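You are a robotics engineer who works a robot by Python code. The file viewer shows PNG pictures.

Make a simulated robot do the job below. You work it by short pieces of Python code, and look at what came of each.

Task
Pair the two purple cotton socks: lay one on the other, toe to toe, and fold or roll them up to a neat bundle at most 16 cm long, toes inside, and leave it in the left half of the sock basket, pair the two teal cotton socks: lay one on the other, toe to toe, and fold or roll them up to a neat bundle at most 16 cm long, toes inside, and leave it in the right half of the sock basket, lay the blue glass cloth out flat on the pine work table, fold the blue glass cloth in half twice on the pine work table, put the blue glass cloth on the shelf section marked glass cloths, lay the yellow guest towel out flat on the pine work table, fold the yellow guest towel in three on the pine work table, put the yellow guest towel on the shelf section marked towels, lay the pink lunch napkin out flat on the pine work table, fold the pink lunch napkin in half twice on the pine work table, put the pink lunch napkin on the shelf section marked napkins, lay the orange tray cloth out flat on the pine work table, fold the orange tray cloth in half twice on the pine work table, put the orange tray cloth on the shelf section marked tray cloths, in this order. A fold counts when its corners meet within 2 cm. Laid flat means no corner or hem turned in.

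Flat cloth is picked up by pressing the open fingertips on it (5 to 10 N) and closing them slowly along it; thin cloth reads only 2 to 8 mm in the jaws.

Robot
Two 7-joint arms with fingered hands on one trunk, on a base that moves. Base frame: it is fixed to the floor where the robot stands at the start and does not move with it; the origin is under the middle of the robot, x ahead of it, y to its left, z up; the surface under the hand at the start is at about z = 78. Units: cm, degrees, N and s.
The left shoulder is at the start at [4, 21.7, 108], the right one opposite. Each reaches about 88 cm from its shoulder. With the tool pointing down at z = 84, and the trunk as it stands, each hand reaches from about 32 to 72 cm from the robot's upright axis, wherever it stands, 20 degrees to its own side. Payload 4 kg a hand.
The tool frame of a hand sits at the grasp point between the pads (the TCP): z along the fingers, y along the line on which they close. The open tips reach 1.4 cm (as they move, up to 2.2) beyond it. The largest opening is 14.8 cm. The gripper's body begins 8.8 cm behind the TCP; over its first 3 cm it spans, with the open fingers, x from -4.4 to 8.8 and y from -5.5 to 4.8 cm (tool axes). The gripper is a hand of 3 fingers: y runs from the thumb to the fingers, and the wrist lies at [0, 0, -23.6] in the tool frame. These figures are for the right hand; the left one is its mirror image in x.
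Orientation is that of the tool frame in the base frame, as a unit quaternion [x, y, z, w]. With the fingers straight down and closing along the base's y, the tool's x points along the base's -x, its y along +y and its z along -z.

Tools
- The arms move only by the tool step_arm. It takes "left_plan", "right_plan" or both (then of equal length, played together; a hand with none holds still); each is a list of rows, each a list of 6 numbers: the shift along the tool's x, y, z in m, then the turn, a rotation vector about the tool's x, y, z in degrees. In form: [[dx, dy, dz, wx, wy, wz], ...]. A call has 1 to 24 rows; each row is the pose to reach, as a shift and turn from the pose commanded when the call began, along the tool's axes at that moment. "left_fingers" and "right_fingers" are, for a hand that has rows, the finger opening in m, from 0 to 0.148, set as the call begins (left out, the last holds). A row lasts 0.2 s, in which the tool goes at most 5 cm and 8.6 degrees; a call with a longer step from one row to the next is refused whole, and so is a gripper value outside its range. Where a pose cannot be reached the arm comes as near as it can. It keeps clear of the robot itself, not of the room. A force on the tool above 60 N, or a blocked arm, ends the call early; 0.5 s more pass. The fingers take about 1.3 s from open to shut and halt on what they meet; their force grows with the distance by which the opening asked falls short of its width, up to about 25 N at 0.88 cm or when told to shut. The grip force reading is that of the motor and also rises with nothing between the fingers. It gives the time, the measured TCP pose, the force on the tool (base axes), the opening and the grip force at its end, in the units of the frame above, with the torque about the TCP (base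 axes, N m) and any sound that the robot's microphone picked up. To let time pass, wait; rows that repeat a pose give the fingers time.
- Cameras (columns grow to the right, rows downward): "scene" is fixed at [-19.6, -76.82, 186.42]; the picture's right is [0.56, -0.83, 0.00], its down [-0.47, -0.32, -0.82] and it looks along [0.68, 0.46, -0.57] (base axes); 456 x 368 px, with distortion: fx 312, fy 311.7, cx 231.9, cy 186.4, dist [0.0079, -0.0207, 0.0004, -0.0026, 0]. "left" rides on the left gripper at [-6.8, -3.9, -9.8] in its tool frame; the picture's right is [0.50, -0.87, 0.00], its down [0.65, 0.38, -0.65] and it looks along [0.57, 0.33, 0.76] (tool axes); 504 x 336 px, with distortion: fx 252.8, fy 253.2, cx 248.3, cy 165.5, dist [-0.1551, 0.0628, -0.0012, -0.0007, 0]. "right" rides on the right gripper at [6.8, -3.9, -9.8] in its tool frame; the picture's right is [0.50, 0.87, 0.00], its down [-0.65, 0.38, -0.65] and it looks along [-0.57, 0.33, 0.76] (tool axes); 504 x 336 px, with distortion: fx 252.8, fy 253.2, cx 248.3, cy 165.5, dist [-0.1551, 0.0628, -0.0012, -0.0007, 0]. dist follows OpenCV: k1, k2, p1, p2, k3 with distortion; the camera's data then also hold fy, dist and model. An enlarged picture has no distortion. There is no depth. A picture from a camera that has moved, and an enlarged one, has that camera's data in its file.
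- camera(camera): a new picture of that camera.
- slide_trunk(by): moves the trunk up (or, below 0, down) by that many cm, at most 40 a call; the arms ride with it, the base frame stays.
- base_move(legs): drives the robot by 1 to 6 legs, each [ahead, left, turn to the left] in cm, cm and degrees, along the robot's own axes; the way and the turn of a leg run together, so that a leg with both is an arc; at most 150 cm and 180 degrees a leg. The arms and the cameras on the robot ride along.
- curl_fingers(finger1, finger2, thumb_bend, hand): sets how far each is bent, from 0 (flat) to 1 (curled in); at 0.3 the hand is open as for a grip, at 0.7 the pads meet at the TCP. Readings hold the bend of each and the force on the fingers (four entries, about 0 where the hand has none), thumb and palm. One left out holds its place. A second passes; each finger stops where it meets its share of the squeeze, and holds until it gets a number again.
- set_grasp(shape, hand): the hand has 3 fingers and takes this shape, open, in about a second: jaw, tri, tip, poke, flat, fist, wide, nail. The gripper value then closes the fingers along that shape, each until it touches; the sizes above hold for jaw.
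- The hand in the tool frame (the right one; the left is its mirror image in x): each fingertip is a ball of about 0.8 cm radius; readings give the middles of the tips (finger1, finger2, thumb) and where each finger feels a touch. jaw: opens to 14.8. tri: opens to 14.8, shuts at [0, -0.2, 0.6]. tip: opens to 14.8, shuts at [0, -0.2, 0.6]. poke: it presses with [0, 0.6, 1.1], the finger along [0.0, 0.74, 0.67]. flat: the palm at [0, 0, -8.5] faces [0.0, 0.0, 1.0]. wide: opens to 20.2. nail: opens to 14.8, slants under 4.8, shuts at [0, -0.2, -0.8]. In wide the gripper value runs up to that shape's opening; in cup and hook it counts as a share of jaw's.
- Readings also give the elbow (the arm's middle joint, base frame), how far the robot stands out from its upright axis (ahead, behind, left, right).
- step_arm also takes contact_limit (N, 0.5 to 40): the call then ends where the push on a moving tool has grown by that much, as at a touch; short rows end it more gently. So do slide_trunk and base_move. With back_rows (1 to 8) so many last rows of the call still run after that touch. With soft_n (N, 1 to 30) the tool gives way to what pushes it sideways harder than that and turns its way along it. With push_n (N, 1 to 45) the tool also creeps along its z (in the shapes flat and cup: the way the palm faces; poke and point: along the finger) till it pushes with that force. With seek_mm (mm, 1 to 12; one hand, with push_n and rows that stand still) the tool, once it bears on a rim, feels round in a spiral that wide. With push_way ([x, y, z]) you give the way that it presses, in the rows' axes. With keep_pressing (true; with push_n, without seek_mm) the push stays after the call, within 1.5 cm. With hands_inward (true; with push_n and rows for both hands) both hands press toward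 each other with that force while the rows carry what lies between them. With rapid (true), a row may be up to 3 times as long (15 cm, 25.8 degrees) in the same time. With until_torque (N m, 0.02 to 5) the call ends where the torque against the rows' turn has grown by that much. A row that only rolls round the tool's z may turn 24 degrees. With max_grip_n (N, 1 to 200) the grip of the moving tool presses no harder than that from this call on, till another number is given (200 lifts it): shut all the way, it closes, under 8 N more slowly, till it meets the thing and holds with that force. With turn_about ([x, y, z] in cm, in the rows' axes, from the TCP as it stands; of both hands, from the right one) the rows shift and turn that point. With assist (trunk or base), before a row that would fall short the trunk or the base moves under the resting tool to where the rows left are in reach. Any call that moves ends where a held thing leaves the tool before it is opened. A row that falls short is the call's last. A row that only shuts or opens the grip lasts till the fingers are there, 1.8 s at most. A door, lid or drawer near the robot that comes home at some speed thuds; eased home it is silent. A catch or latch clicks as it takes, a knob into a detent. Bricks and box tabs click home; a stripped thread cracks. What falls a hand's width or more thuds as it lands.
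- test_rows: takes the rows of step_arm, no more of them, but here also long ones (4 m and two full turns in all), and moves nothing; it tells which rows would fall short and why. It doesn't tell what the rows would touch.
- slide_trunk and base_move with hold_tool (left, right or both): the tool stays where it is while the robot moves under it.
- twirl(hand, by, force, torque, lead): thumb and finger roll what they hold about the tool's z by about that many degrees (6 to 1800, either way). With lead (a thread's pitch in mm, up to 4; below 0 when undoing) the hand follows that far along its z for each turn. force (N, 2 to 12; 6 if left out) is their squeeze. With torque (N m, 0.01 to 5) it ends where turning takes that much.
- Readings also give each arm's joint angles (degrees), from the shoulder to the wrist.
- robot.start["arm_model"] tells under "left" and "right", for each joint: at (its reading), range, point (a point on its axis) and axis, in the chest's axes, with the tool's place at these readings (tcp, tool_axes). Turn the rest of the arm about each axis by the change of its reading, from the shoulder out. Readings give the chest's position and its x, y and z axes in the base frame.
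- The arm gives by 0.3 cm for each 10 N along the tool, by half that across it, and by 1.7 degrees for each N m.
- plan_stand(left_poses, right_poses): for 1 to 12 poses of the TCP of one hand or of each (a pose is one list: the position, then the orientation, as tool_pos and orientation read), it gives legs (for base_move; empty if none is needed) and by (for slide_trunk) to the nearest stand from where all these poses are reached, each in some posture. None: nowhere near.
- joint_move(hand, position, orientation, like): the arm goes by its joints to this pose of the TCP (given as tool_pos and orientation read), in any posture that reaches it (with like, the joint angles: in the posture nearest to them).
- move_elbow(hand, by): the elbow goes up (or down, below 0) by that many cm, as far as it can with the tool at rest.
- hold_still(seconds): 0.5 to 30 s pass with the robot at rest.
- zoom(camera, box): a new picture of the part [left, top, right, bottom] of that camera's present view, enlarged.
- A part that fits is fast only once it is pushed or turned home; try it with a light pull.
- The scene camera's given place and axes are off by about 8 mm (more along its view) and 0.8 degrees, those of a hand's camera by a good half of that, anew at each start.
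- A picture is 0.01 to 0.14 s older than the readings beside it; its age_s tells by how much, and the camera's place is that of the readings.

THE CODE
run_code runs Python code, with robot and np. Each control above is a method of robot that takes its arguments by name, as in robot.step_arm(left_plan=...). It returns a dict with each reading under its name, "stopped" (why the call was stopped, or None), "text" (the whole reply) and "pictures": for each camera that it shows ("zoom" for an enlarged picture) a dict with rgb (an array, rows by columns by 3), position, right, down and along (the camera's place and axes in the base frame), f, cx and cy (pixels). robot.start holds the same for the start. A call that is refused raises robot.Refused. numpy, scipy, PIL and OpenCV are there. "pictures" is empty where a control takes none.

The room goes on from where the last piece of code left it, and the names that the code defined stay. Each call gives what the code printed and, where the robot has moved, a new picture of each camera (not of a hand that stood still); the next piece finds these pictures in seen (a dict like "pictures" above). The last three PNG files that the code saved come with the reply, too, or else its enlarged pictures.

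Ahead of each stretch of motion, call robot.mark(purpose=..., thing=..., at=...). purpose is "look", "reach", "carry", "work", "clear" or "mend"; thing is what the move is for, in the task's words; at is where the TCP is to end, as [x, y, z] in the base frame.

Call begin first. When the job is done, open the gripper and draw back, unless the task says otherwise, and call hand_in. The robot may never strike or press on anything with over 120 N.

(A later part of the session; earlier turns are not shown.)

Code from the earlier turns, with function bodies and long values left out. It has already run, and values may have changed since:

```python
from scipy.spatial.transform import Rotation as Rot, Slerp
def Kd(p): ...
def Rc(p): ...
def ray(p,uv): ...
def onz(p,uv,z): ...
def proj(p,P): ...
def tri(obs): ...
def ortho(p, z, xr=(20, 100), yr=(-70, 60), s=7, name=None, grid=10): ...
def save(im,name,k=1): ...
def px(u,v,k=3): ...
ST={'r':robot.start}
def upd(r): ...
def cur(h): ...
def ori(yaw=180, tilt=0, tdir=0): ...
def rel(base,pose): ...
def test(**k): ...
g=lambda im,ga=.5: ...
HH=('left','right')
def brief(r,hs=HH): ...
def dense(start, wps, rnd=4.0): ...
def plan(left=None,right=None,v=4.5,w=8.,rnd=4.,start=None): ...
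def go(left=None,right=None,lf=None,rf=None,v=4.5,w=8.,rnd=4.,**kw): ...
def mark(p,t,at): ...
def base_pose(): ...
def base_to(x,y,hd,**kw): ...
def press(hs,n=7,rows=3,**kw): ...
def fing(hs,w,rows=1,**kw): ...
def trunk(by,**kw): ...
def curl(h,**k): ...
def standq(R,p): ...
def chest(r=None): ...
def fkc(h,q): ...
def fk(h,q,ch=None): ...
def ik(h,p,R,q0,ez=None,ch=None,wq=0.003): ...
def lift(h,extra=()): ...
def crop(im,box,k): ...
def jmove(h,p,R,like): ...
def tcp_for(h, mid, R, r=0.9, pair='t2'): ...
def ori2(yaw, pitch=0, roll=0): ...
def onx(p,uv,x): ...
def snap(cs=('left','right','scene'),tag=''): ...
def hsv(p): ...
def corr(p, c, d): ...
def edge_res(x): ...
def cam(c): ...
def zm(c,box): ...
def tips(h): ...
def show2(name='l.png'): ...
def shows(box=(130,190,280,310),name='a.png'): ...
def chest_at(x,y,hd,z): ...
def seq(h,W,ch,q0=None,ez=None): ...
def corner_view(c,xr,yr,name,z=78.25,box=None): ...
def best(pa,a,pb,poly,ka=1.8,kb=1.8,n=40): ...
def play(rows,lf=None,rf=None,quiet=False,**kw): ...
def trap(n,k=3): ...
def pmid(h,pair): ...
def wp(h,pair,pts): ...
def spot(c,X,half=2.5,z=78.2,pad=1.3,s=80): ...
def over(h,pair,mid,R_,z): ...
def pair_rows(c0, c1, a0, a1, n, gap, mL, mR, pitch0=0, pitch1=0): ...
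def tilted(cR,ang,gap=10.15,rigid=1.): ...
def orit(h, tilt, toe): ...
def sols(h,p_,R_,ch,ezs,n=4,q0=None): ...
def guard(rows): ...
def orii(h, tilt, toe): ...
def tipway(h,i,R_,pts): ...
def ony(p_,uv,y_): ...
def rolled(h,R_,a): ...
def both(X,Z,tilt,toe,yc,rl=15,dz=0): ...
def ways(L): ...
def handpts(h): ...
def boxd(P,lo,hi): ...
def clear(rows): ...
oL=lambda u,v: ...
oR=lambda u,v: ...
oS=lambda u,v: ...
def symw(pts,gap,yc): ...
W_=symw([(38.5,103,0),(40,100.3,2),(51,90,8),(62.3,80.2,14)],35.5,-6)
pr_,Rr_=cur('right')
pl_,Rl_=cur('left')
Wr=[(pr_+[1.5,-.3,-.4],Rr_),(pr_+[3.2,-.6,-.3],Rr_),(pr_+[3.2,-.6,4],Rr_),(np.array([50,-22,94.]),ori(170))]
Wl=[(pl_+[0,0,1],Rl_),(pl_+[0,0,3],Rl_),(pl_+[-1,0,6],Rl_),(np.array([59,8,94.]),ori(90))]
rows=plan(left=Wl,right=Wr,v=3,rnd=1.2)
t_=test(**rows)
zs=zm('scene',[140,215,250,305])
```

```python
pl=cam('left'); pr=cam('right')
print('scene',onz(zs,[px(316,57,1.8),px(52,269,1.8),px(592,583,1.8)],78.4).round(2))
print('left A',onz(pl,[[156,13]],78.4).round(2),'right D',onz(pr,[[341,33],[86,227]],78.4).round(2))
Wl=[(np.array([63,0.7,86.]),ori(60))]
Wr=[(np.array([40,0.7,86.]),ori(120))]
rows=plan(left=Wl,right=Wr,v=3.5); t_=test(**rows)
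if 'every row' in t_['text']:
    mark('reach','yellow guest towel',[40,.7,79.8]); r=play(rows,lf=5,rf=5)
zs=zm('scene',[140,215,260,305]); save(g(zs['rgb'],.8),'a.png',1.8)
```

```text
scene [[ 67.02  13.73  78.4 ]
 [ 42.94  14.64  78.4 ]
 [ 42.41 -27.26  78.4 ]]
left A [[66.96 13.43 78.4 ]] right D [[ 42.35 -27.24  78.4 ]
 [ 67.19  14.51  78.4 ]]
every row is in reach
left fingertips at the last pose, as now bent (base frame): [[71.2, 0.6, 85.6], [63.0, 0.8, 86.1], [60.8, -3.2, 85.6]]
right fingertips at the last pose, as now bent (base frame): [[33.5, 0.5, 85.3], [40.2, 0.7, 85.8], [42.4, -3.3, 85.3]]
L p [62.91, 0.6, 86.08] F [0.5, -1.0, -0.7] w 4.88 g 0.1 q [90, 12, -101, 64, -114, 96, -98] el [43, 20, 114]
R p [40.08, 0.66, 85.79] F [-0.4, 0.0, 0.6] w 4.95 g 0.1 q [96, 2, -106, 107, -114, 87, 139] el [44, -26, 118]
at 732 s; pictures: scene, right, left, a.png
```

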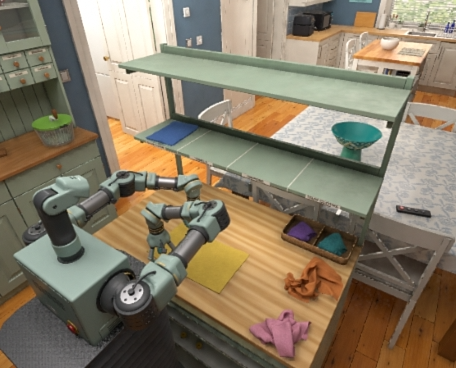

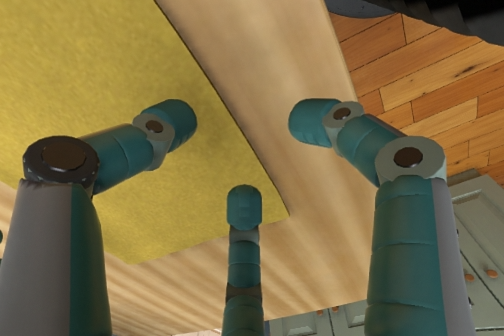

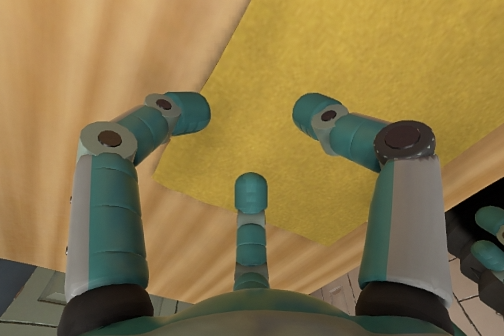

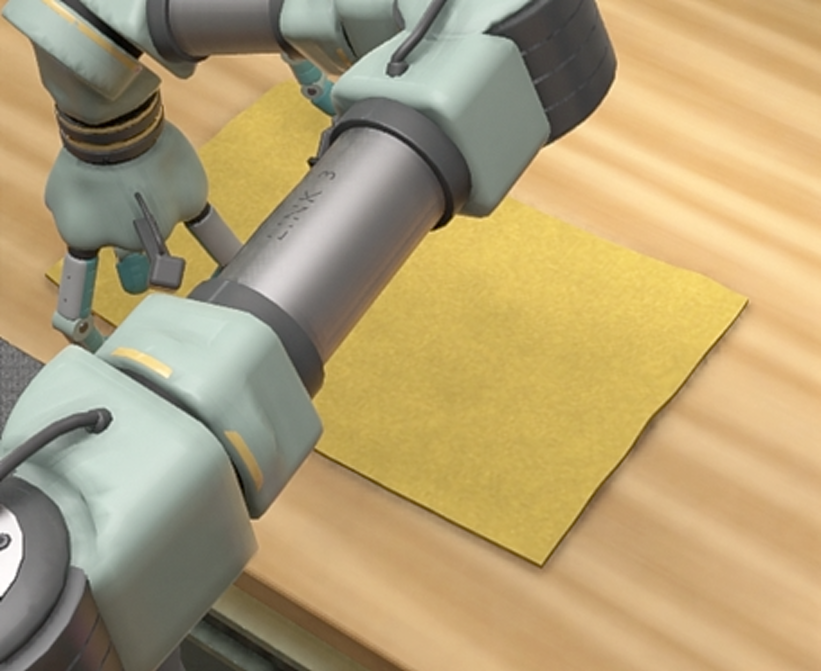

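```python
Bc=onz(zs,[px(748,298,1.8)],78.4)[0]; Dc=onz(zs,[px(541,564,1.8)],78.4)[0]; print(Bc.round(2),Dc.round(2))
pl=cam('left'); pr=cam('right')
print('left',onz(pl,[[153,181],[250,0],[330,246]],78.4).round(2)); print('right',onz(pr,[[289,215],[154,0],[222,100]],78.4).round(2))
Ac=np.array([67.0,13.55]); Cc=np.array([42.9,14.6]); Bc=Bc[:2]; Dc=Dc[:2]
print(np.linalg.norm(Ac-Bc),np.linalg.norm(Cc-Dc),np.linalg.norm(Ac-Cc),np.linalg.norm(Bc-Dc))
fr=1/3-.008
far=Ac+(Bc-Ac)*fr; near=Cc+(Dc-Cc)*fr; u_=(far-near)/np.linalg.norm(far-near); print(far,near,np.degrees(np.arctan2(u_[1],u_[0])))
```

```text
[ 66.73 -26.76  78.4 ] [ 42.29 -27.17  78.4 ]
left [[66.64 14.25 78.4 ]
 [65.85 -4.59 78.4 ]
 [41.96 14.83 78.4 ]]
right [[43.06 15.   78.4 ]
 [41.88 -7.01 78.4 ]
 [41.97  0.52 78.4 ]]
40.31459529881485 41.77106592924605 24.122862599616987 24.442789594690325
[66.91  0.43] [42.7   1.01] -1.3659731391859677
at 732 s; pictures: none, as the robot has not moved
```

```python
curl('left',finger1=.33,finger2=.575,thumb_bend=.575); curl('right',finger1=.33,finger2=.575,thumb_bend=.575)
RL=ori(60,8,0); RR=ori(120,6,180)
print(RL.apply(np.array(ST['r']['left_fingertips'])).round(2), RR.apply(np.array(ST['r']['right_fingertips'])).round(2))
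pL=over('left','t2',(64.0,.9),RL,80.6); pR=over('right','t2',(44.3,1.1),RR,82.3)
rows=plan(left=[(pL+[0,0,1.5],RL),(pL,RL)],right=[(pR,RR)],v=2.5,rnd=1); t_=test(**rows)
if 'every row' in t_['text']:
    r=play(rows); print(tips('left').round(2))
    r=press('left',8,rows=5); print(tips('left').round(2))
    curl('left',finger2=.745,thumb_bend=.745)
    r=play(lift('left'))
```

```text
left bend [0.35, 0.57, 0.57] tips [[-6.25, 3.71, 0.61], [2.75, 1.56, 0.59], [0.05, -3.19, 0.57]] w 7.81 g 0.1 ff [0.0, 0.0, 0.1, 0.1, 0.1, 0.1] F [-0.6, 1.4, 0.4] None
right bend [0.33, 0.57, 0.57] tips [[6.59, 3.78, 0.65], [-2.64, 1.57, 0.61], [0.01, -3.15, 0.61]] w 8.18 g 0.0 ff [0.0, 0.0, 0.0, 0.0, 0.0, 0.0] F [-0.6, 0.5, -0.9] None
[[ 7.57 -0.02  0.47]
 [-1.5   2.73 -0.81]
 [-1.54 -2.74 -0.79]] [[-7.62 -0.02  0.15]
 [ 1.43  2.68 -0.76]
 [ 1.49 -2.73 -0.77]]
every row is in reach
left fingertips at the last pose, as now bent (base frame): [[73.3, 0.9, 81.2], [64.2, 3.6, 79.9], [64.2, -1.9, 79.8]]
right fingertips at the last pose, as now bent (base frame): [[35.3, 1.0, 82.6], [44.4, 3.8, 81.7], [44.5, -1.7, 81.7]]
L p [65.7, 0.89, 80.73] F [0.0, 0.6, 1.1] w 8.1 g 0.0 q [85, 12, -101, 64, -121, 85, -91] el [43, 21, 110]
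R p [42.91, 1.03, 82.44] F [-0.4, -0.3, 0.0] w 8.18 g 0.1 q [91, 2, -107, 95, -109, 86, 127] el [43, -26, 115]
[[73.27  0.86 81.22]
 [64.2   3.62 79.93]
 [64.15 -1.84 79.92]]
L p [65.78, 0.98, 79.81] F [-1.9, 0.3, 7.0] w 8.09 g 0.1 q [84, 11, -101, 62, -121, 85, -91] el [43, 20, 110]
[[73.35  0.97 80.27]
 [64.27  3.79 79.11]
 [64.34 -1.68 78.96]]
left bend [0.33, 0.66, 0.7] tips [[-6.56, 3.77, 0.59], [1.38, 0.9, 0.59], [0.04, -0.54, 0.4]] w 6.38 g 0.1 ff [0.0, 0.1, 0.1, 0.0, 0.0, 0.0] F [-0.9, 0.5, 4.5] None
L p [65.77, 0.88, 81.49] F [-1.3, 0.4, 0.7] w 6.46 g 0.0 q [86, 12, -101, 64, -121, 86, -91] el [43, 20, 111]
at 741 s; pictures: scene, right, left
```

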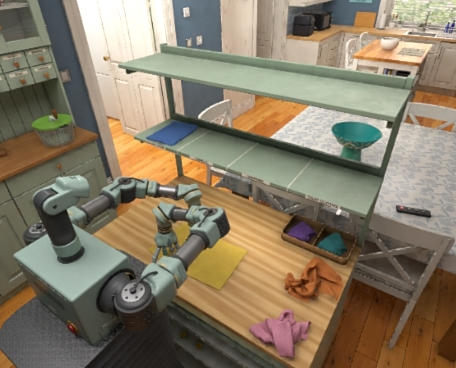

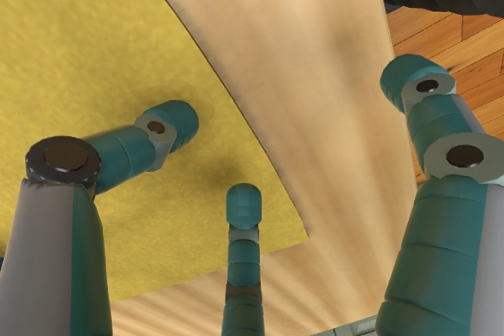

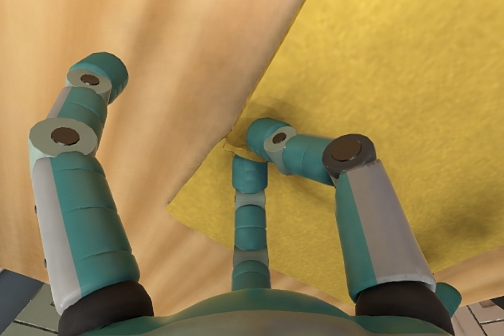

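```python
zl=zm('left',[195,95,315,195]); save(g(zl['rgb'],.7),'a.png',1.8)
pr=cam('right'); zs=zm('scene',[140,215,260,305]); save(g(zs['rgb'],.8),'b.png',1.8)
print('right',onz(pr,[[309,238],[167,0],[240,113]],78.4).round(2))
```

```text
right [[43.98 15.38 78.4 ]
 [42.75 -5.98 78.4 ]
 [42.9   0.95 78.4 ]]
at 741 s; pictures: a.png, b.png
```

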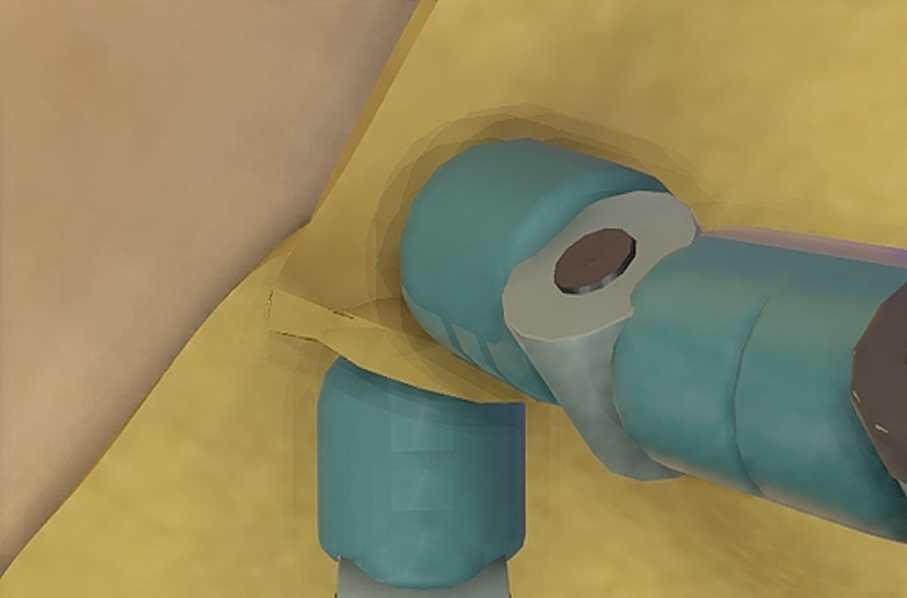

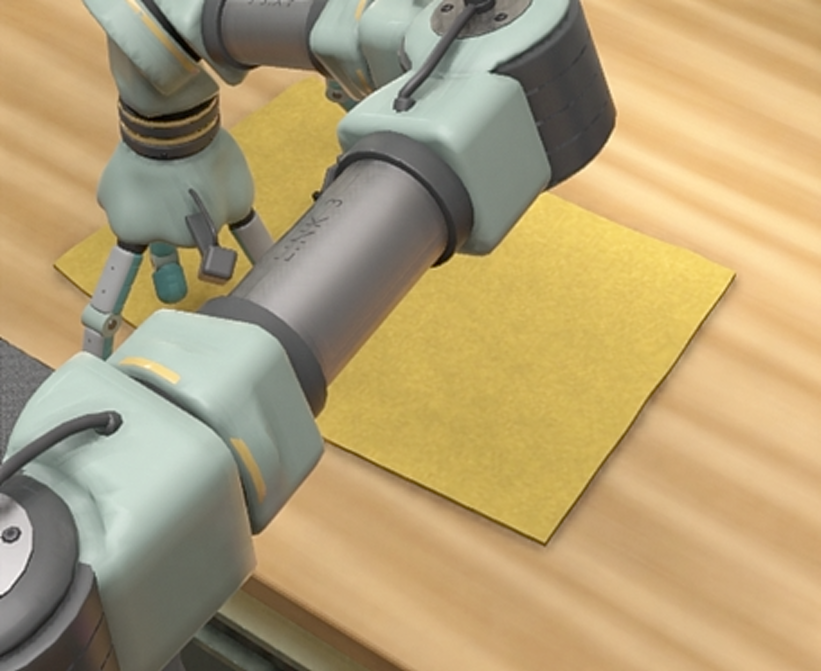

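```python
D2=onz(zs,[px(548,542,1.8)],78.4)[0]; print(D2.round(2))
yN=15.3+(D2[1]-15.3)*fr; print(yN)
pR=over('right','t2',(44.9,yN),RR,80.5); pl_,Rl_=cur('left')
r=play({'right':[(pR+[0,0,.8],RR),(pR,RR)]})
r=press('right',8,rows=5); print(tips('right').round(2))
r=play({'left':[(pl_+[-.7,0,-.2],Rl_),(pl_+[-1.4,0,-.4],Rl_)]})
curl('right',finger2=.745,thumb_bend=.745)
r=play(lift('right'))
zr=zm('right',[185,95,305,195]); save(g(zr['rgb'],.7),'a.png',1.8)
```

```text
[ 43.77 -26.63  78.4 ]
1.6590447508287571
R p [43.41, 1.8, 80.41] F [0.1, -0.3, -0.3] w 8.18 g 0.1 q [89, 0, -108, 92, -110, 85, 126] el [43, -25, 113]
R p [43.33, 1.73, 79.88] F [0.3, -0.3, 8.6] w 8.14 g 0.1 q [88, 0, -109, 92, -111, 84, 126] el [43, -25, 113]
[[35.71  1.73 79.96]
 [44.8   4.47 79.22]
 [44.82 -1.01 79.12]]
L p [64.44, 0.89, 81.04] F [-0.4, 0.4, -0.4] w 6.45 g 0.0 q [86, 13, -102, 68, -122, 86, -88] el [43, 21, 111]
right bend [0.33, 0.66, 0.7] tips [[6.59, 3.78, 0.65], [-1.25, 0.88, 0.64], [-0.1, -0.57, 0.5]] w 6.44 g 0.0 ff [0.1, 0.0, 0.0, 0.0, 0.0, 0.0] F [1.8, -0.9, 6.7] None
R p [43.37, 1.65, 81.45] F [0.2, -0.4, 0.4] w 6.43 g 0.0 q [90, 0, -108, 92, -109, 86, 126] el [43, -25, 114]
at 747 s; pictures: scene, right, left, a.png
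```

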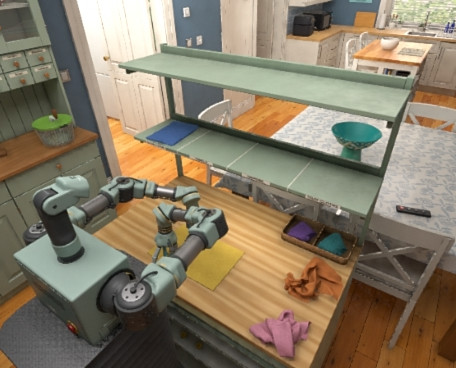

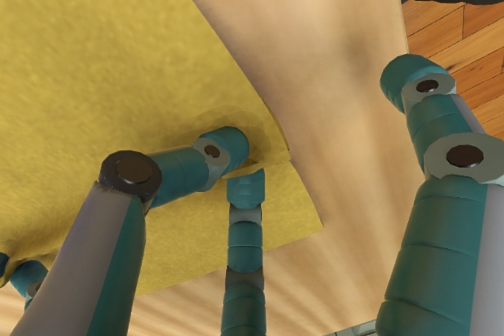

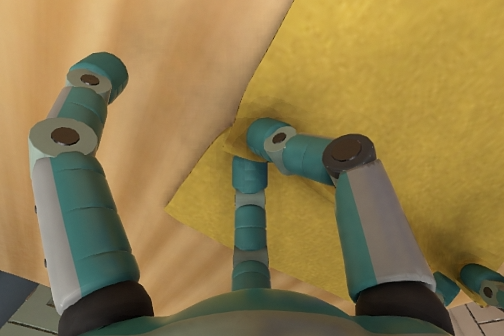

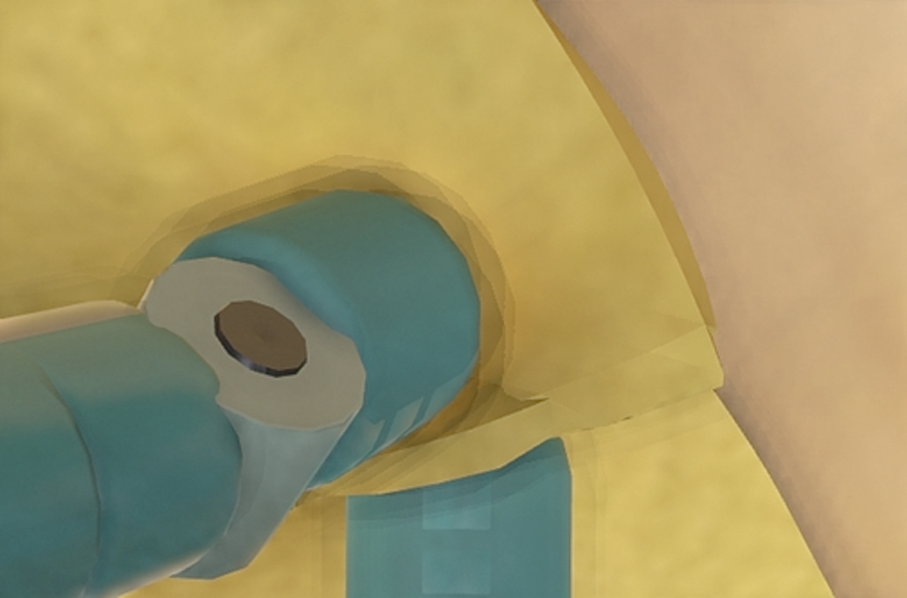

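```python
mL=pmid('left','t2'); mR=pmid('right','t2')
cL=cur('left')[0]+cur('left')[1].apply(mL); cR=cur('right')[0]+cur('right')[1].apply(mR); print(cL,cR,np.linalg.norm(cL-cR))
def pairpose(c,a,gap,pitch=0,tl=0,tr=0):
    u=np.array([np.cos(np.radians(a)),np.sin(np.radians(a)),0]); c=np.array(c,float)
    Q=Rot.from_rotvec([0,-np.radians(pitch),0])
    R1=Q*ori(240+a,tl,a+180); R2=Q*ori(300+a,tr,a)
    return {'left':(c-u*gap/2-R1.apply(mL),R1),'right':(c+u*gap/2-R2.apply(mR),R2)}
gp=20.4
L=[pairpose((53.6,.5,86),179,gp,0,6,4),pairpose((50,-4,98),183,gp,0,3,2),pairpose((46,-6,107),205,gp),pairpose((43,-6,108.5),235,gp),pairpose((39,-6,108.5),270,gp)]
rows=plan(**ways(L),v=3,w=7,rnd=4); print(len(rows['left']))
print([round(float(np.linalg.norm(a[0]+a[1].apply(mL)-b[0]-b[1].apply(mR))),1) for a,b in zip(rows['left'],rows['right'])])
clear(rows); t_=test(**{h:v[:24] for h,v in rows.items()})
if 'every row' in t_['text']:
    mark('work','yellow guest towel',L[-1]['right'][0]); r=play(rows)
    r=upd(robot.hold_still(seconds=.8))
zs=zm('scene',[125,170,235,290]); save(g(zs['rgb'],.8),'a.png',1.8)
```

```text
[64.04  1.21 80.57] [43.83  2.06 80.85] 20.234144436645106
21
[20.3, 20.4, 20.4, 20.4, 20.4, 20.4, 20.3, 20.1, 20.0, 20.0, 19.9, 19.7, 19.7, 19.7, 19.7, 19.6, 19.5, 19.4, 19.6, 20.1, 20.4]
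left table [3.1, 6.0, 8.7, 11.2, 13.8, 16.3, 18.8, 21.2, 23.6, 25.8, 27.5, 28.3, 28.7, 29.0, 29.3, 29.4, 29.5, 29.5, 29.5, 29.5, 29.5]
right table [3.4, 6.1, 8.7, 11.3, 13.8, 16.4, 18.8, 21.3, 23.6, 25.9, 27.6, 28.3, 28.8, 29.1, 29.3, 29.4, 29.5, 29.5, 29.5, 29.5, 29.5]
every row is in reach
left fingertips at the last pose, as now bent (base frame): [[39.4, 12.4, 108.4], [38.1, 4.1, 108.4], [39.9, 4.5, 108.6]]
right fingertips at the last pose, as now bent (base frame): [[39.4, -24.3, 108.5], [38.0, -16.0, 108.5], [39.9, -16.4, 108.7]]
L p [39.53, 4.64, 108.96] F [-0.1, -1.0, 0.4] w 6.47 g 0.0 q [109, 30, -77, 119, -109, 127, 18] el [38, 32, 126]
R p [39.35, -16.74, 109.25] F [0.4, 0.3, 0.4] w 6.41 g 0.1 q [124, 32, -95, 119, -93, 107, 22] el [34, -44, 132]
at 753 s; pictures: scene, right, left, a.png
```

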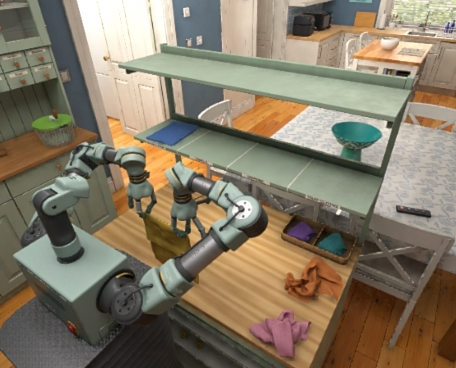

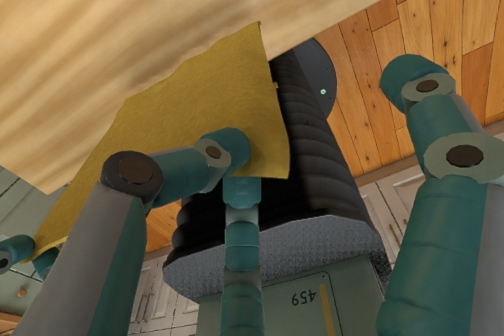

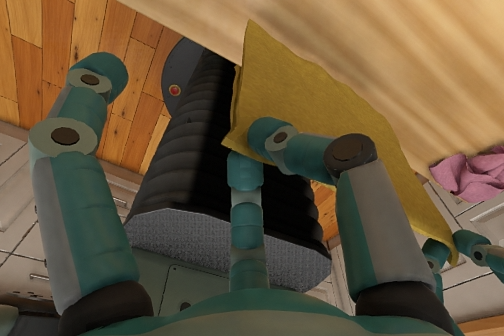

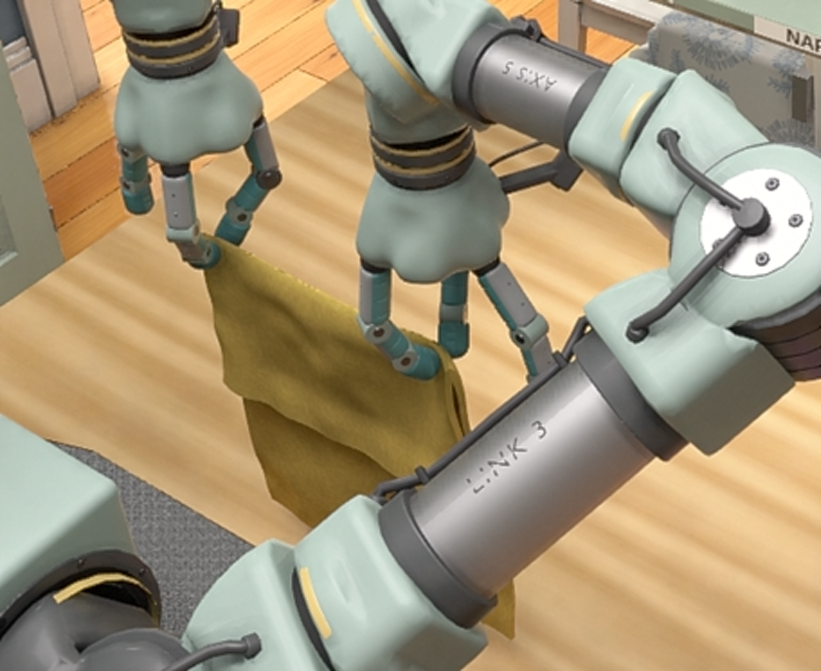

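```python
zs=zm('scene',[125,170,235,290]); pl=cam('left'); pr=cam('right')
print('bottom right',tri([(zs,px(514,638,1.8)),(pr,[259,21])]))
print('bottom left',tri([(zs,px(272,497,1.8)),(pl,[248,19])]))
print('flap left',tri([(zs,px(225,384,1.8)),(pl,[235,66])]))
print('flap right',ony(pr,[[277,86]],-18.3))
```

```text
bottom right (array([ 39.59, -19.01,  81.45]), [0.06148036724383101, 0.061480367243826564])
bottom left (array([40.22,  5.61, 81.07]), [0.21305616755996878, 0.2130561675599699])
flap left (array([38.29,  5.65, 94.99]), [0.040286891573631946, 0.040286891573649786])
flap right [ 35.98 -18.3   95.59]
at 754 s; pictures: 1072_zoom.png
```

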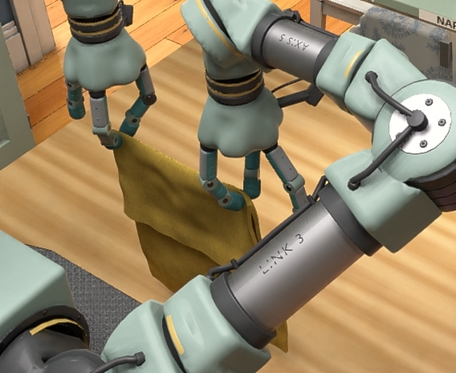

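```python
L=[pairpose((37.3,-6,105.6),270,gp),pairpose((40,-6,104.0),270,gp,2),pairpose((46,-6,99),270,gp,6),pairpose((52,-6,92.9),270,gp,10)]
rows=plan(**ways(L),v=2,rnd=1.2); t_=test(**rows)
if 'every row' in t_['text']:
    mark('work','yellow guest towel',L[-1]['right'][0]); r=play(rows)
zs=zm('scene',[140,205,240,295]); save(g(zs['rgb'],.8),'a.png',1.8)
```

```text
every row is in reach
left fingertips at the last pose, as now bent (base frame): [[52.5, 12.4, 93.0], [51.3, 4.6, 92.8], [53.1, 4.5, 93.3]]
right fingertips at the last pose, as now bent (base frame): [[52.5, -24.1, 92.8], [51.2, -15.6, 92.5], [52.8, -16.2, 93.1]]
L p [52.32, 4.67, 93.45] F [-0.6, -0.5, -0.2] w 6.5 g 0.1 q [94, 30, -90, 110, -131, 107, 16] el [40, 32, 117]
R p [52.38, -16.57, 93.51] F [0.0, 0.0, 0.4] w 6.41 g 0.0 q [106, 29, -108, 110, -116, 88, 25] el [39, -42, 123]
at 758 s; pictures: scene, right, left, a.png
```

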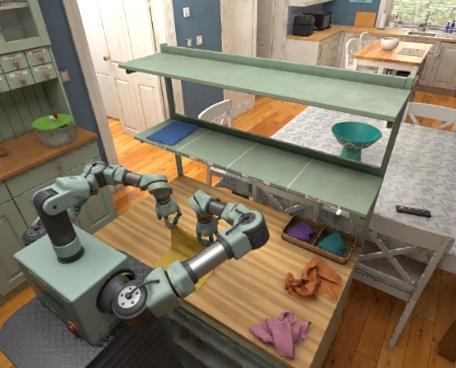

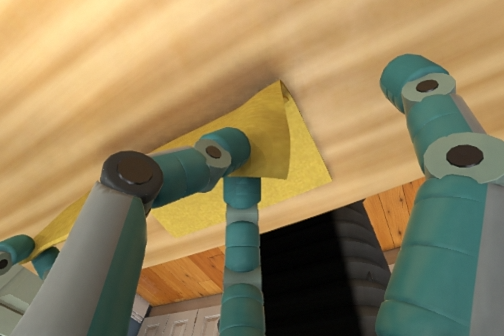

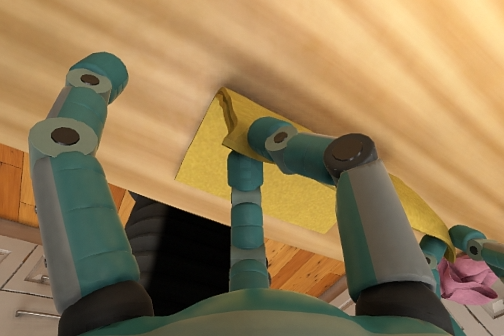

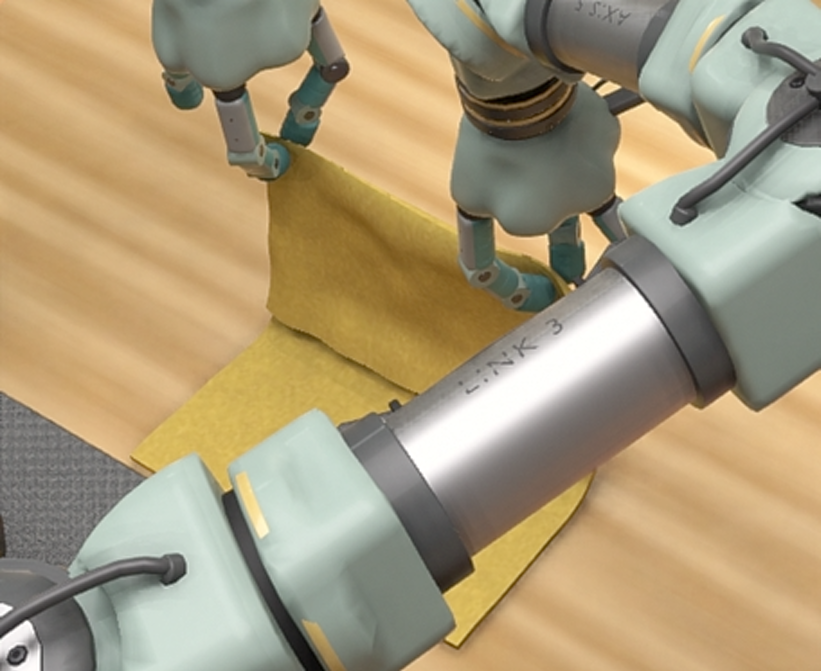

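```python
pl=cam('left'); pr=cam('right')
zl=zm('left',[165,70,285,190]); zr=zm('right',[235,70,355,190]); save(g(zl['rgb'],.7),'a.png',1.8); save(g(zr['rgb'],.7),'b.png',1.8)
print('C end scene',onz(zs,[px(133,458,1.8),px(457,645,1.8)],78.4).round(2))
print('C end hands',onz(pl,[[175,179]],78.4).round(2),onz(pr,[[332,181]],78.4).round(2))
print('flap left',tri([(zs,px(268,311,1.8)),(pl,[221,96])]))
```

```text
C end scene [[ 37.81   5.65  78.4 ]
 [ 37.98 -18.86  78.4 ]]
C end hands [[38.07  5.7  78.4 ]] [[ 37.64 -18.78  78.4 ]]
flap left (array([50.37,  5.67, 79.8 ]), [0.35614564202441956, 0.356145642024433])
at 758 s; pictures: a.png, b.png
```

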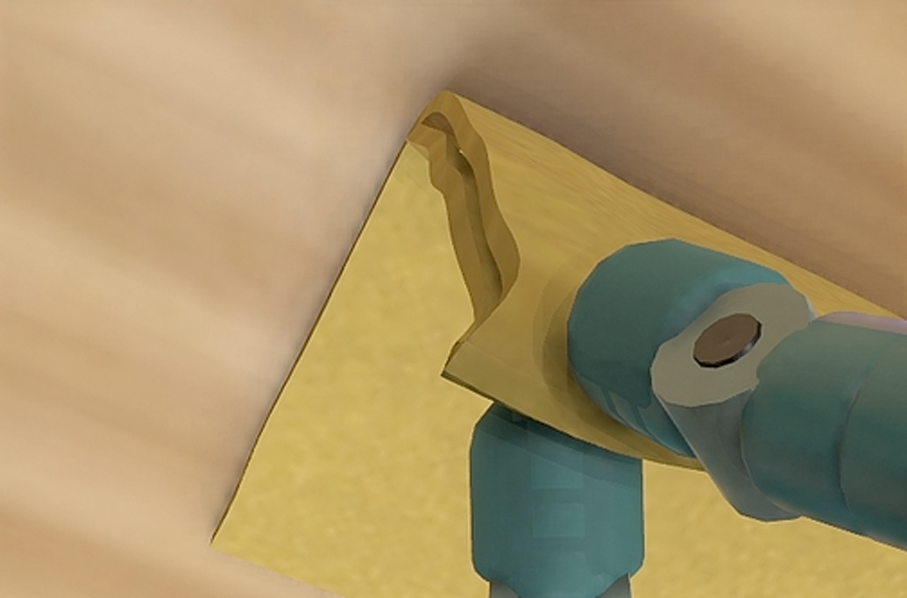

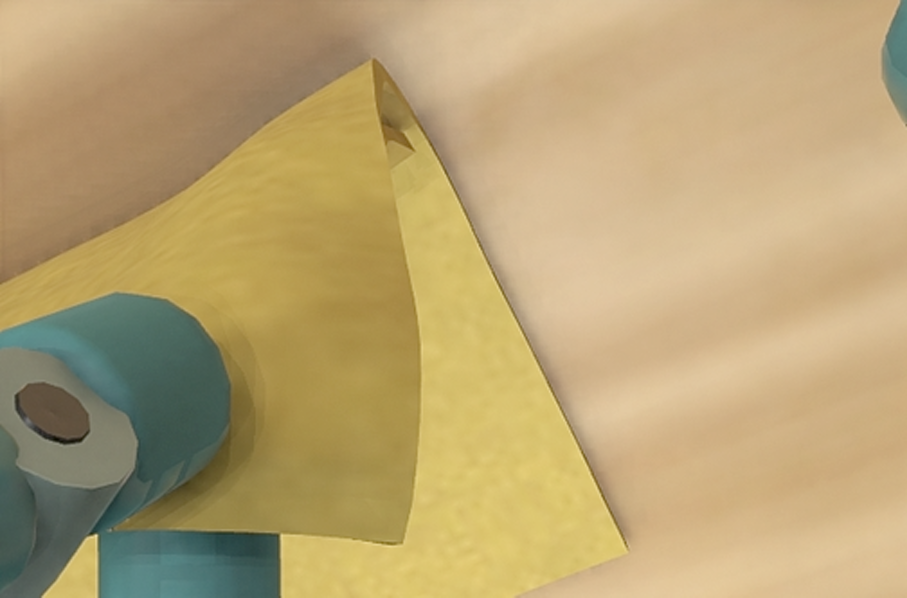

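```python
cL=cur('left')[0]+cur('left')[1].apply(mL); cR=cur('right')[0]+cur('right')[1].apply(mR); print(cL,cR)
L=[pairpose((51.3,-6.15,91.9),270,gp,12),pairpose((47.6,-6.4,90.2),270,gp,12),pairpose((43.6,-6.6,86.9),270,gp,10),pairpose((41.1,-6.7,83.4),270,gp,8),pairpose((40,-6.7,80.7),270,gp,6)]
rows=plan(**ways(L),v=1.6,rnd=1); t_=test(**rows)
if 'every row' in t_['text']:
    mark('work','yellow guest towel',L[-1]['right'][0]); r=play(rows)
zs=zm('scene',[140,225,230,300]); save(g(zs['rgb'],.8),'a.png',1.8)
zl=zm('left',[150,30,350,230]); zr=zm('right',[170,30,370,230]); save(g(zl['rgb'],.7),'b.png',1.8); save(g(zr['rgb'],.7),'c.png',1.8)
```

```text
[51.97  4.19 92.89] [ 52.06 -16.05  92.9 ]
every row is in reach
left fingertips at the last pose, as now bent (base frame): [[40.6, 11.7, 80.7], [39.4, 3.9, 80.6], [41.2, 3.8, 81.0]]
right fingertips at the last pose, as now bent (base frame): [[40.4, -25.0, 80.6], [39.2, -16.6, 80.4], [40.8, -17.1, 80.8]]
L p [40.45, 3.96, 81.37] F [-0.7, -0.5, 0.2] w 6.47 g 0.1 q [78, 31, -96, 129, -147, 106, 36] el [39, 32, 107]
R p [40.57, -17.37, 81.19] F [-0.6, 0.3, 1.8] w 6.4 g 0.0 q [92, 30, -114, 130, -136, 86, 49] el [40, -43, 115]
at 761 s; pictures: scene, right, left, a.png, b.png, c.png
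```

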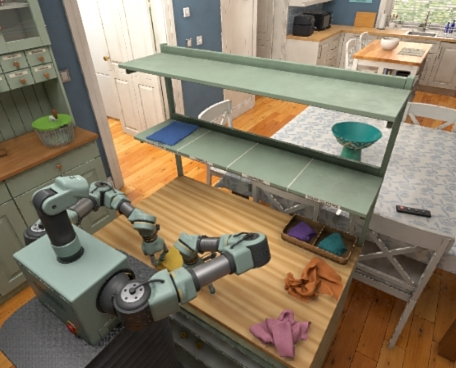

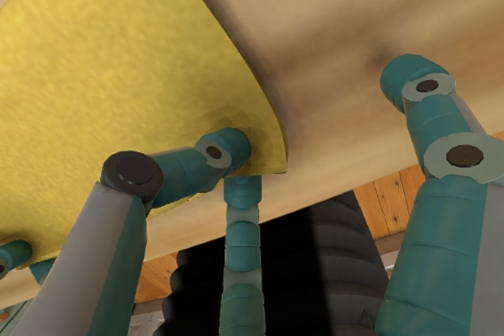

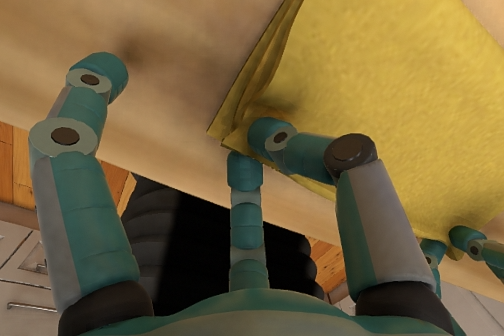

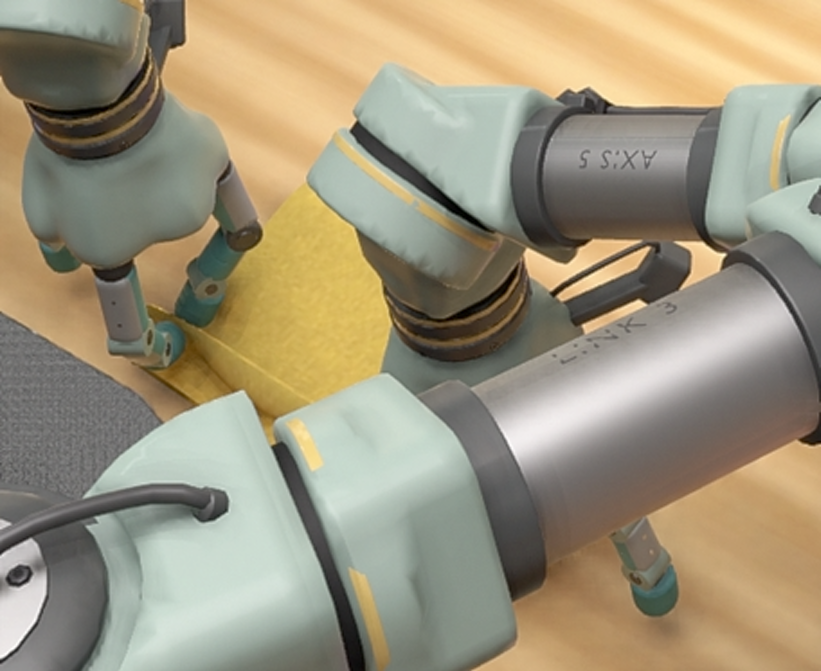

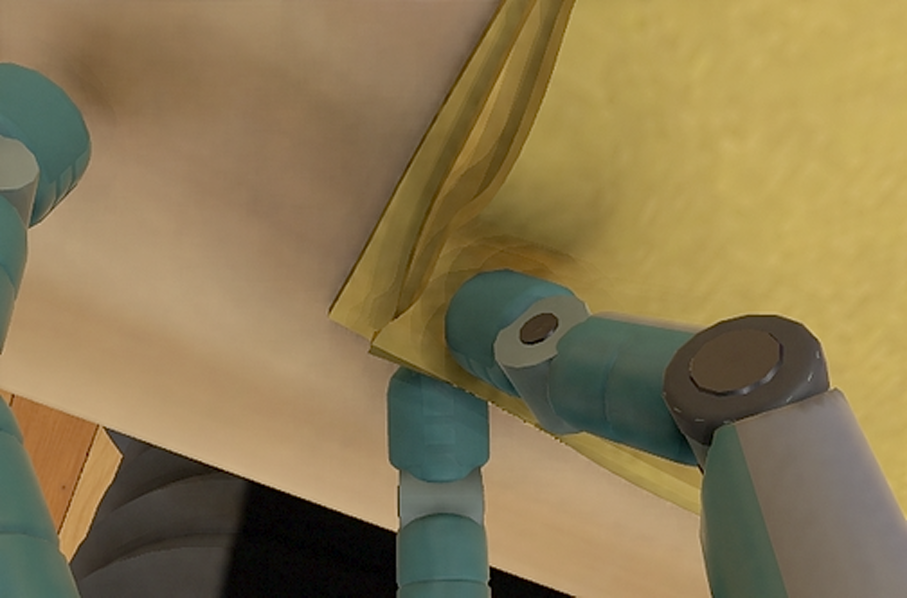

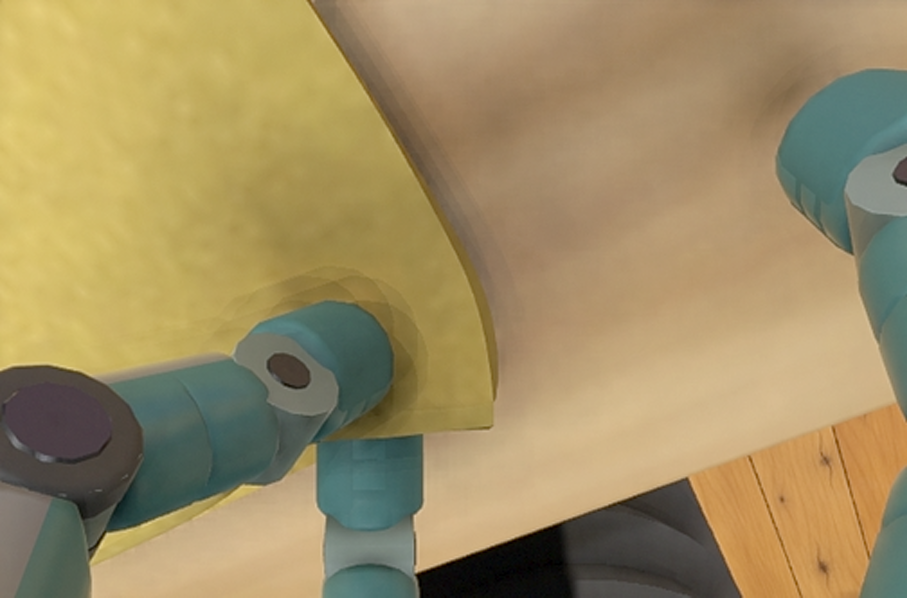

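```python
print('C left',onz(zl,[px(329,314,1.8),px(500,0,1.8)],78.4).round(2))
print('top left edge',onz(zl,[px(572,0,1.8),px(520,150,1.8)],79.6).round(2),'ridge end',onz(zl,[px(371,350,1.8)],81.2).round(2))
print('top right edge',onz(zr,[px(310,0,1.8),px(430,205,1.8)],79.6).round(2),'ridge end',onz(zr,[px(493,428,1.8)],81.2).round(2))
print('C near edge',onz(zr,[px(95,560,1.8),px(250,487,1.8)],78.4).round(2))
```

```text
C left [[38.97  5.83 78.4 ]
 [45.82  5.77 78.4 ]]
top left edge [[46.41  4.98 79.6 ]
 [44.1   4.43 79.6 ]] ridge end [[40.14  5.3  81.2 ]]
top right edge [[ 45.83 -19.22  79.6 ]
 [ 42.35 -19.34  79.6 ]] ridge end [[ 38.81 -18.7   81.2 ]]
C near edge [[ 37.8   -6.91  78.4 ]
 [ 37.96 -12.13  78.4 ]]
at 761 s; pictures: none, as the robot has not moved
```

```python
L=[pairpose((39.95,-6.4,80.8),270,gp,6),pairpose((39.8,-6.05,80.7),270,gp,6)]
r=play({h:[w[h] for w in L] for h in HH})
mark('clear','yellow guest towel',[43,-16,88])
for h in HH: curl(h,finger2=.52)
W_={h:[(cur(h)[0]+[-.4,0,.1],cur(h)[1]),(cur(h)[0]+[-.5,0,2],cur(h)[1]),(cur(h)[0]+[4,0,8],cur(h)[1])] for h in HH}
r=go(**W_,v=2.5,rnd=.8)
zl=zm('left',[130,0,370,200]); zr=zm('right',[130,0,370,200]); save(g(zl['rgb'],.7),'b.png',1.8); save(g(zr['rgb'],.7),'c.png',1.8)
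zs=zm('scene',[140,225,230,300]); save(g(zs['rgb'],.8),'a.png',1.8)
```

```text
L p [40.2, 4.73, 81.16] F [-0.5, -2.5, 0.3] w 6.47 g 0.0 q [78, 32, -97, 129, -146, 106, 35] el [39, 32, 107]
R p [40.08, -16.9, 81.2] F [-0.3, 0.4, 0.3] w 6.4 g 0.1 q [92, 29, -114, 130, -136, 87, 49] el [40, -43, 115]
left bend [0.33, 0.55, 0.73] tips [[-6.56, 3.77, 0.59], [3.13, 1.82, 0.55], [0.01, -0.07, 0.2]] w 6.22 g 0.0 ff [0.1, 0.1, 0.1, 0.0, 0.1, 0.0] F [-0.3, 0.4, 0.7] None
right bend [0.33, 0.52, 0.74] tips [[6.59, 3.78, 0.65], [-3.47, 1.96, 0.62], [0.0, -0.1, 0.23]] w 6.24 g 0.1 ff [0.0, 0.0, 0.0, 0.0, 0.0, 0.0] F [0.1, 0.0, 0.4] None
L p [44.26, 4.79, 89.07] F [0.3, -0.3, 0.0] w 6.22 g 0.1 q [88, 32, -90, 124, -134, 110, 27] el [40, 32, 113]
R p [44.0, -16.69, 89.27] F [0.4, -1.0, -0.2] w 6.23 g 0.2 q [102, 31, -109, 125, -120, 88, 38] el [39, -44, 120]
at 767 s; pictures: scene, right, left, b.png, c.png, a.png
```

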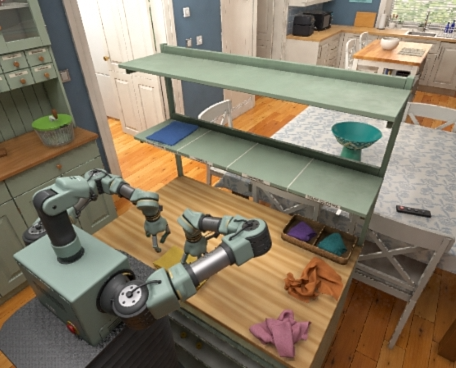

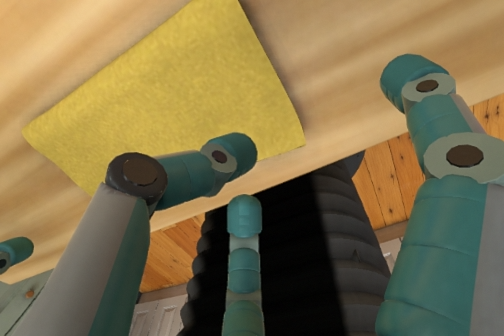

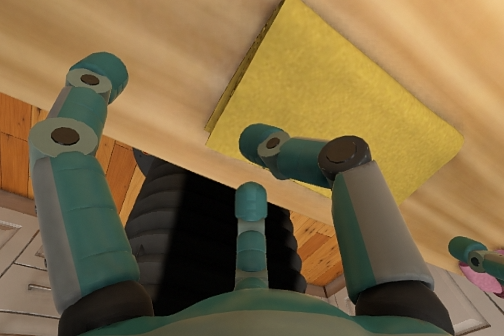

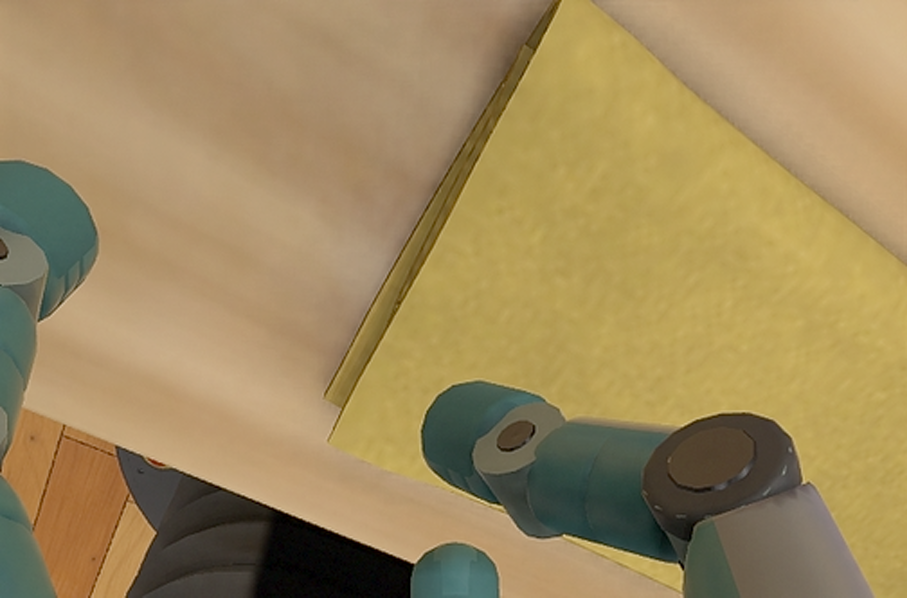

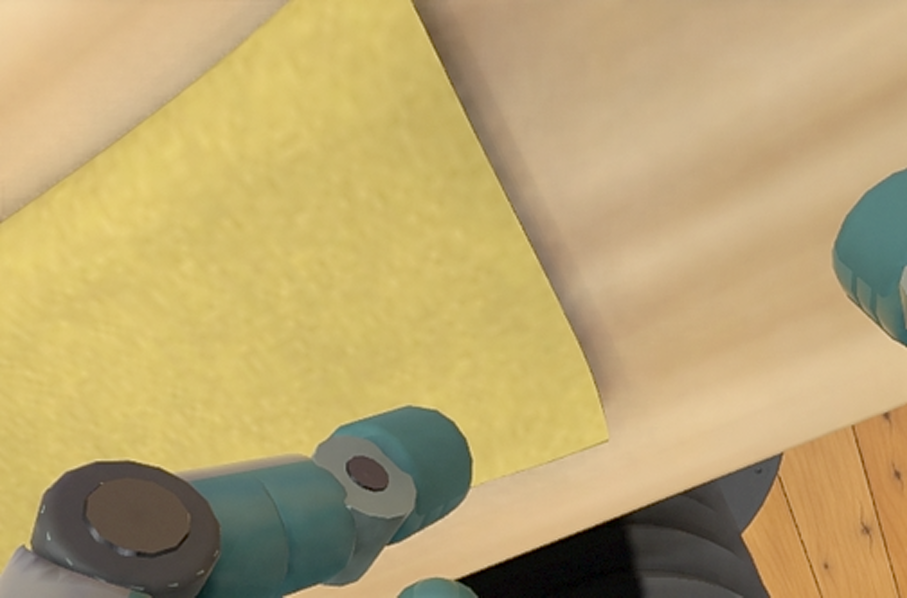

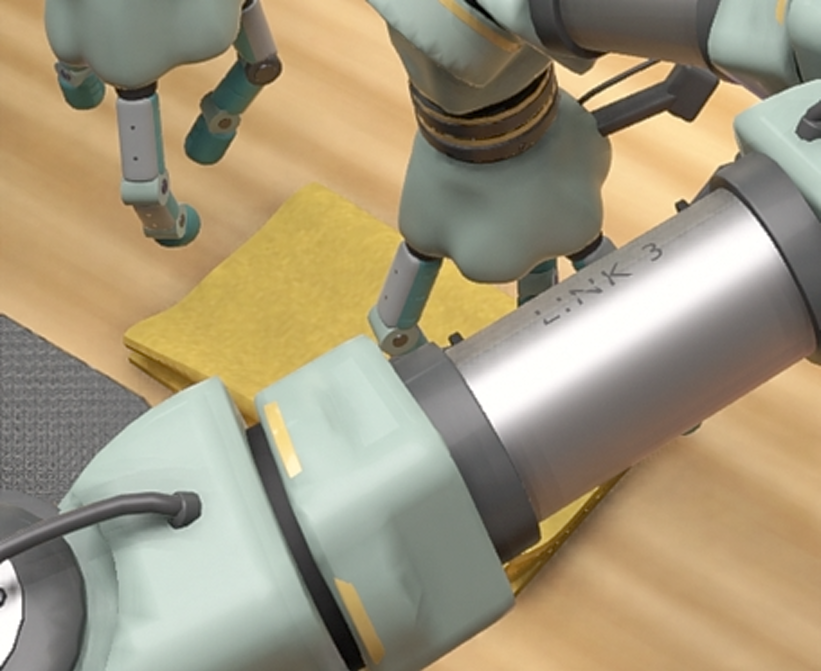

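```python
pr=cam('right'); pl=cam('left')
print('C left',tri([(zl,px(324,399,1.8)),(zs,px(128,360,1.8))]))
print('ridge left',tri([(zl,px(328,443,1.8)),(zs,px(123,343,1.8))]))
print('far left',tri([(pr,[22,130]),(zs,px(313,183,1.8))]))
print('A end left',onz(zl,[px(525,45,1.8)],78.9).round(2))
print('ridge right',onz(zr,[px(608,440,1.8)],79.4).round(2),'far right',onz(pl,[[465,143]],79.3).round(2))
ortho(pr,79.4,(32,56),(-24,10),24,'a.png',grid=2); ortho(pl,79.4,(32,56),(-24,10),24,'b.png',grid=2)
```

```text
C left (array([38.59,  5.85, 78.3 ]), [0.1417752070985132, 0.14177520709851266])
ridge left (array([38.19,  5.34, 80.25]), [0.15075967625748946, 0.15075967625749953])
far left (array([51.79,  5.48, 79.44]), [0.030070821507719933, 0.03007082150773104])
A end left [[50.73  5.44 78.9 ]]
ridge right [[ 36.95 -18.57  79.4 ]] far right [[ 51.37 -19.32  79.3 ]]
at 767 s; pictures: a.png, b.png
```

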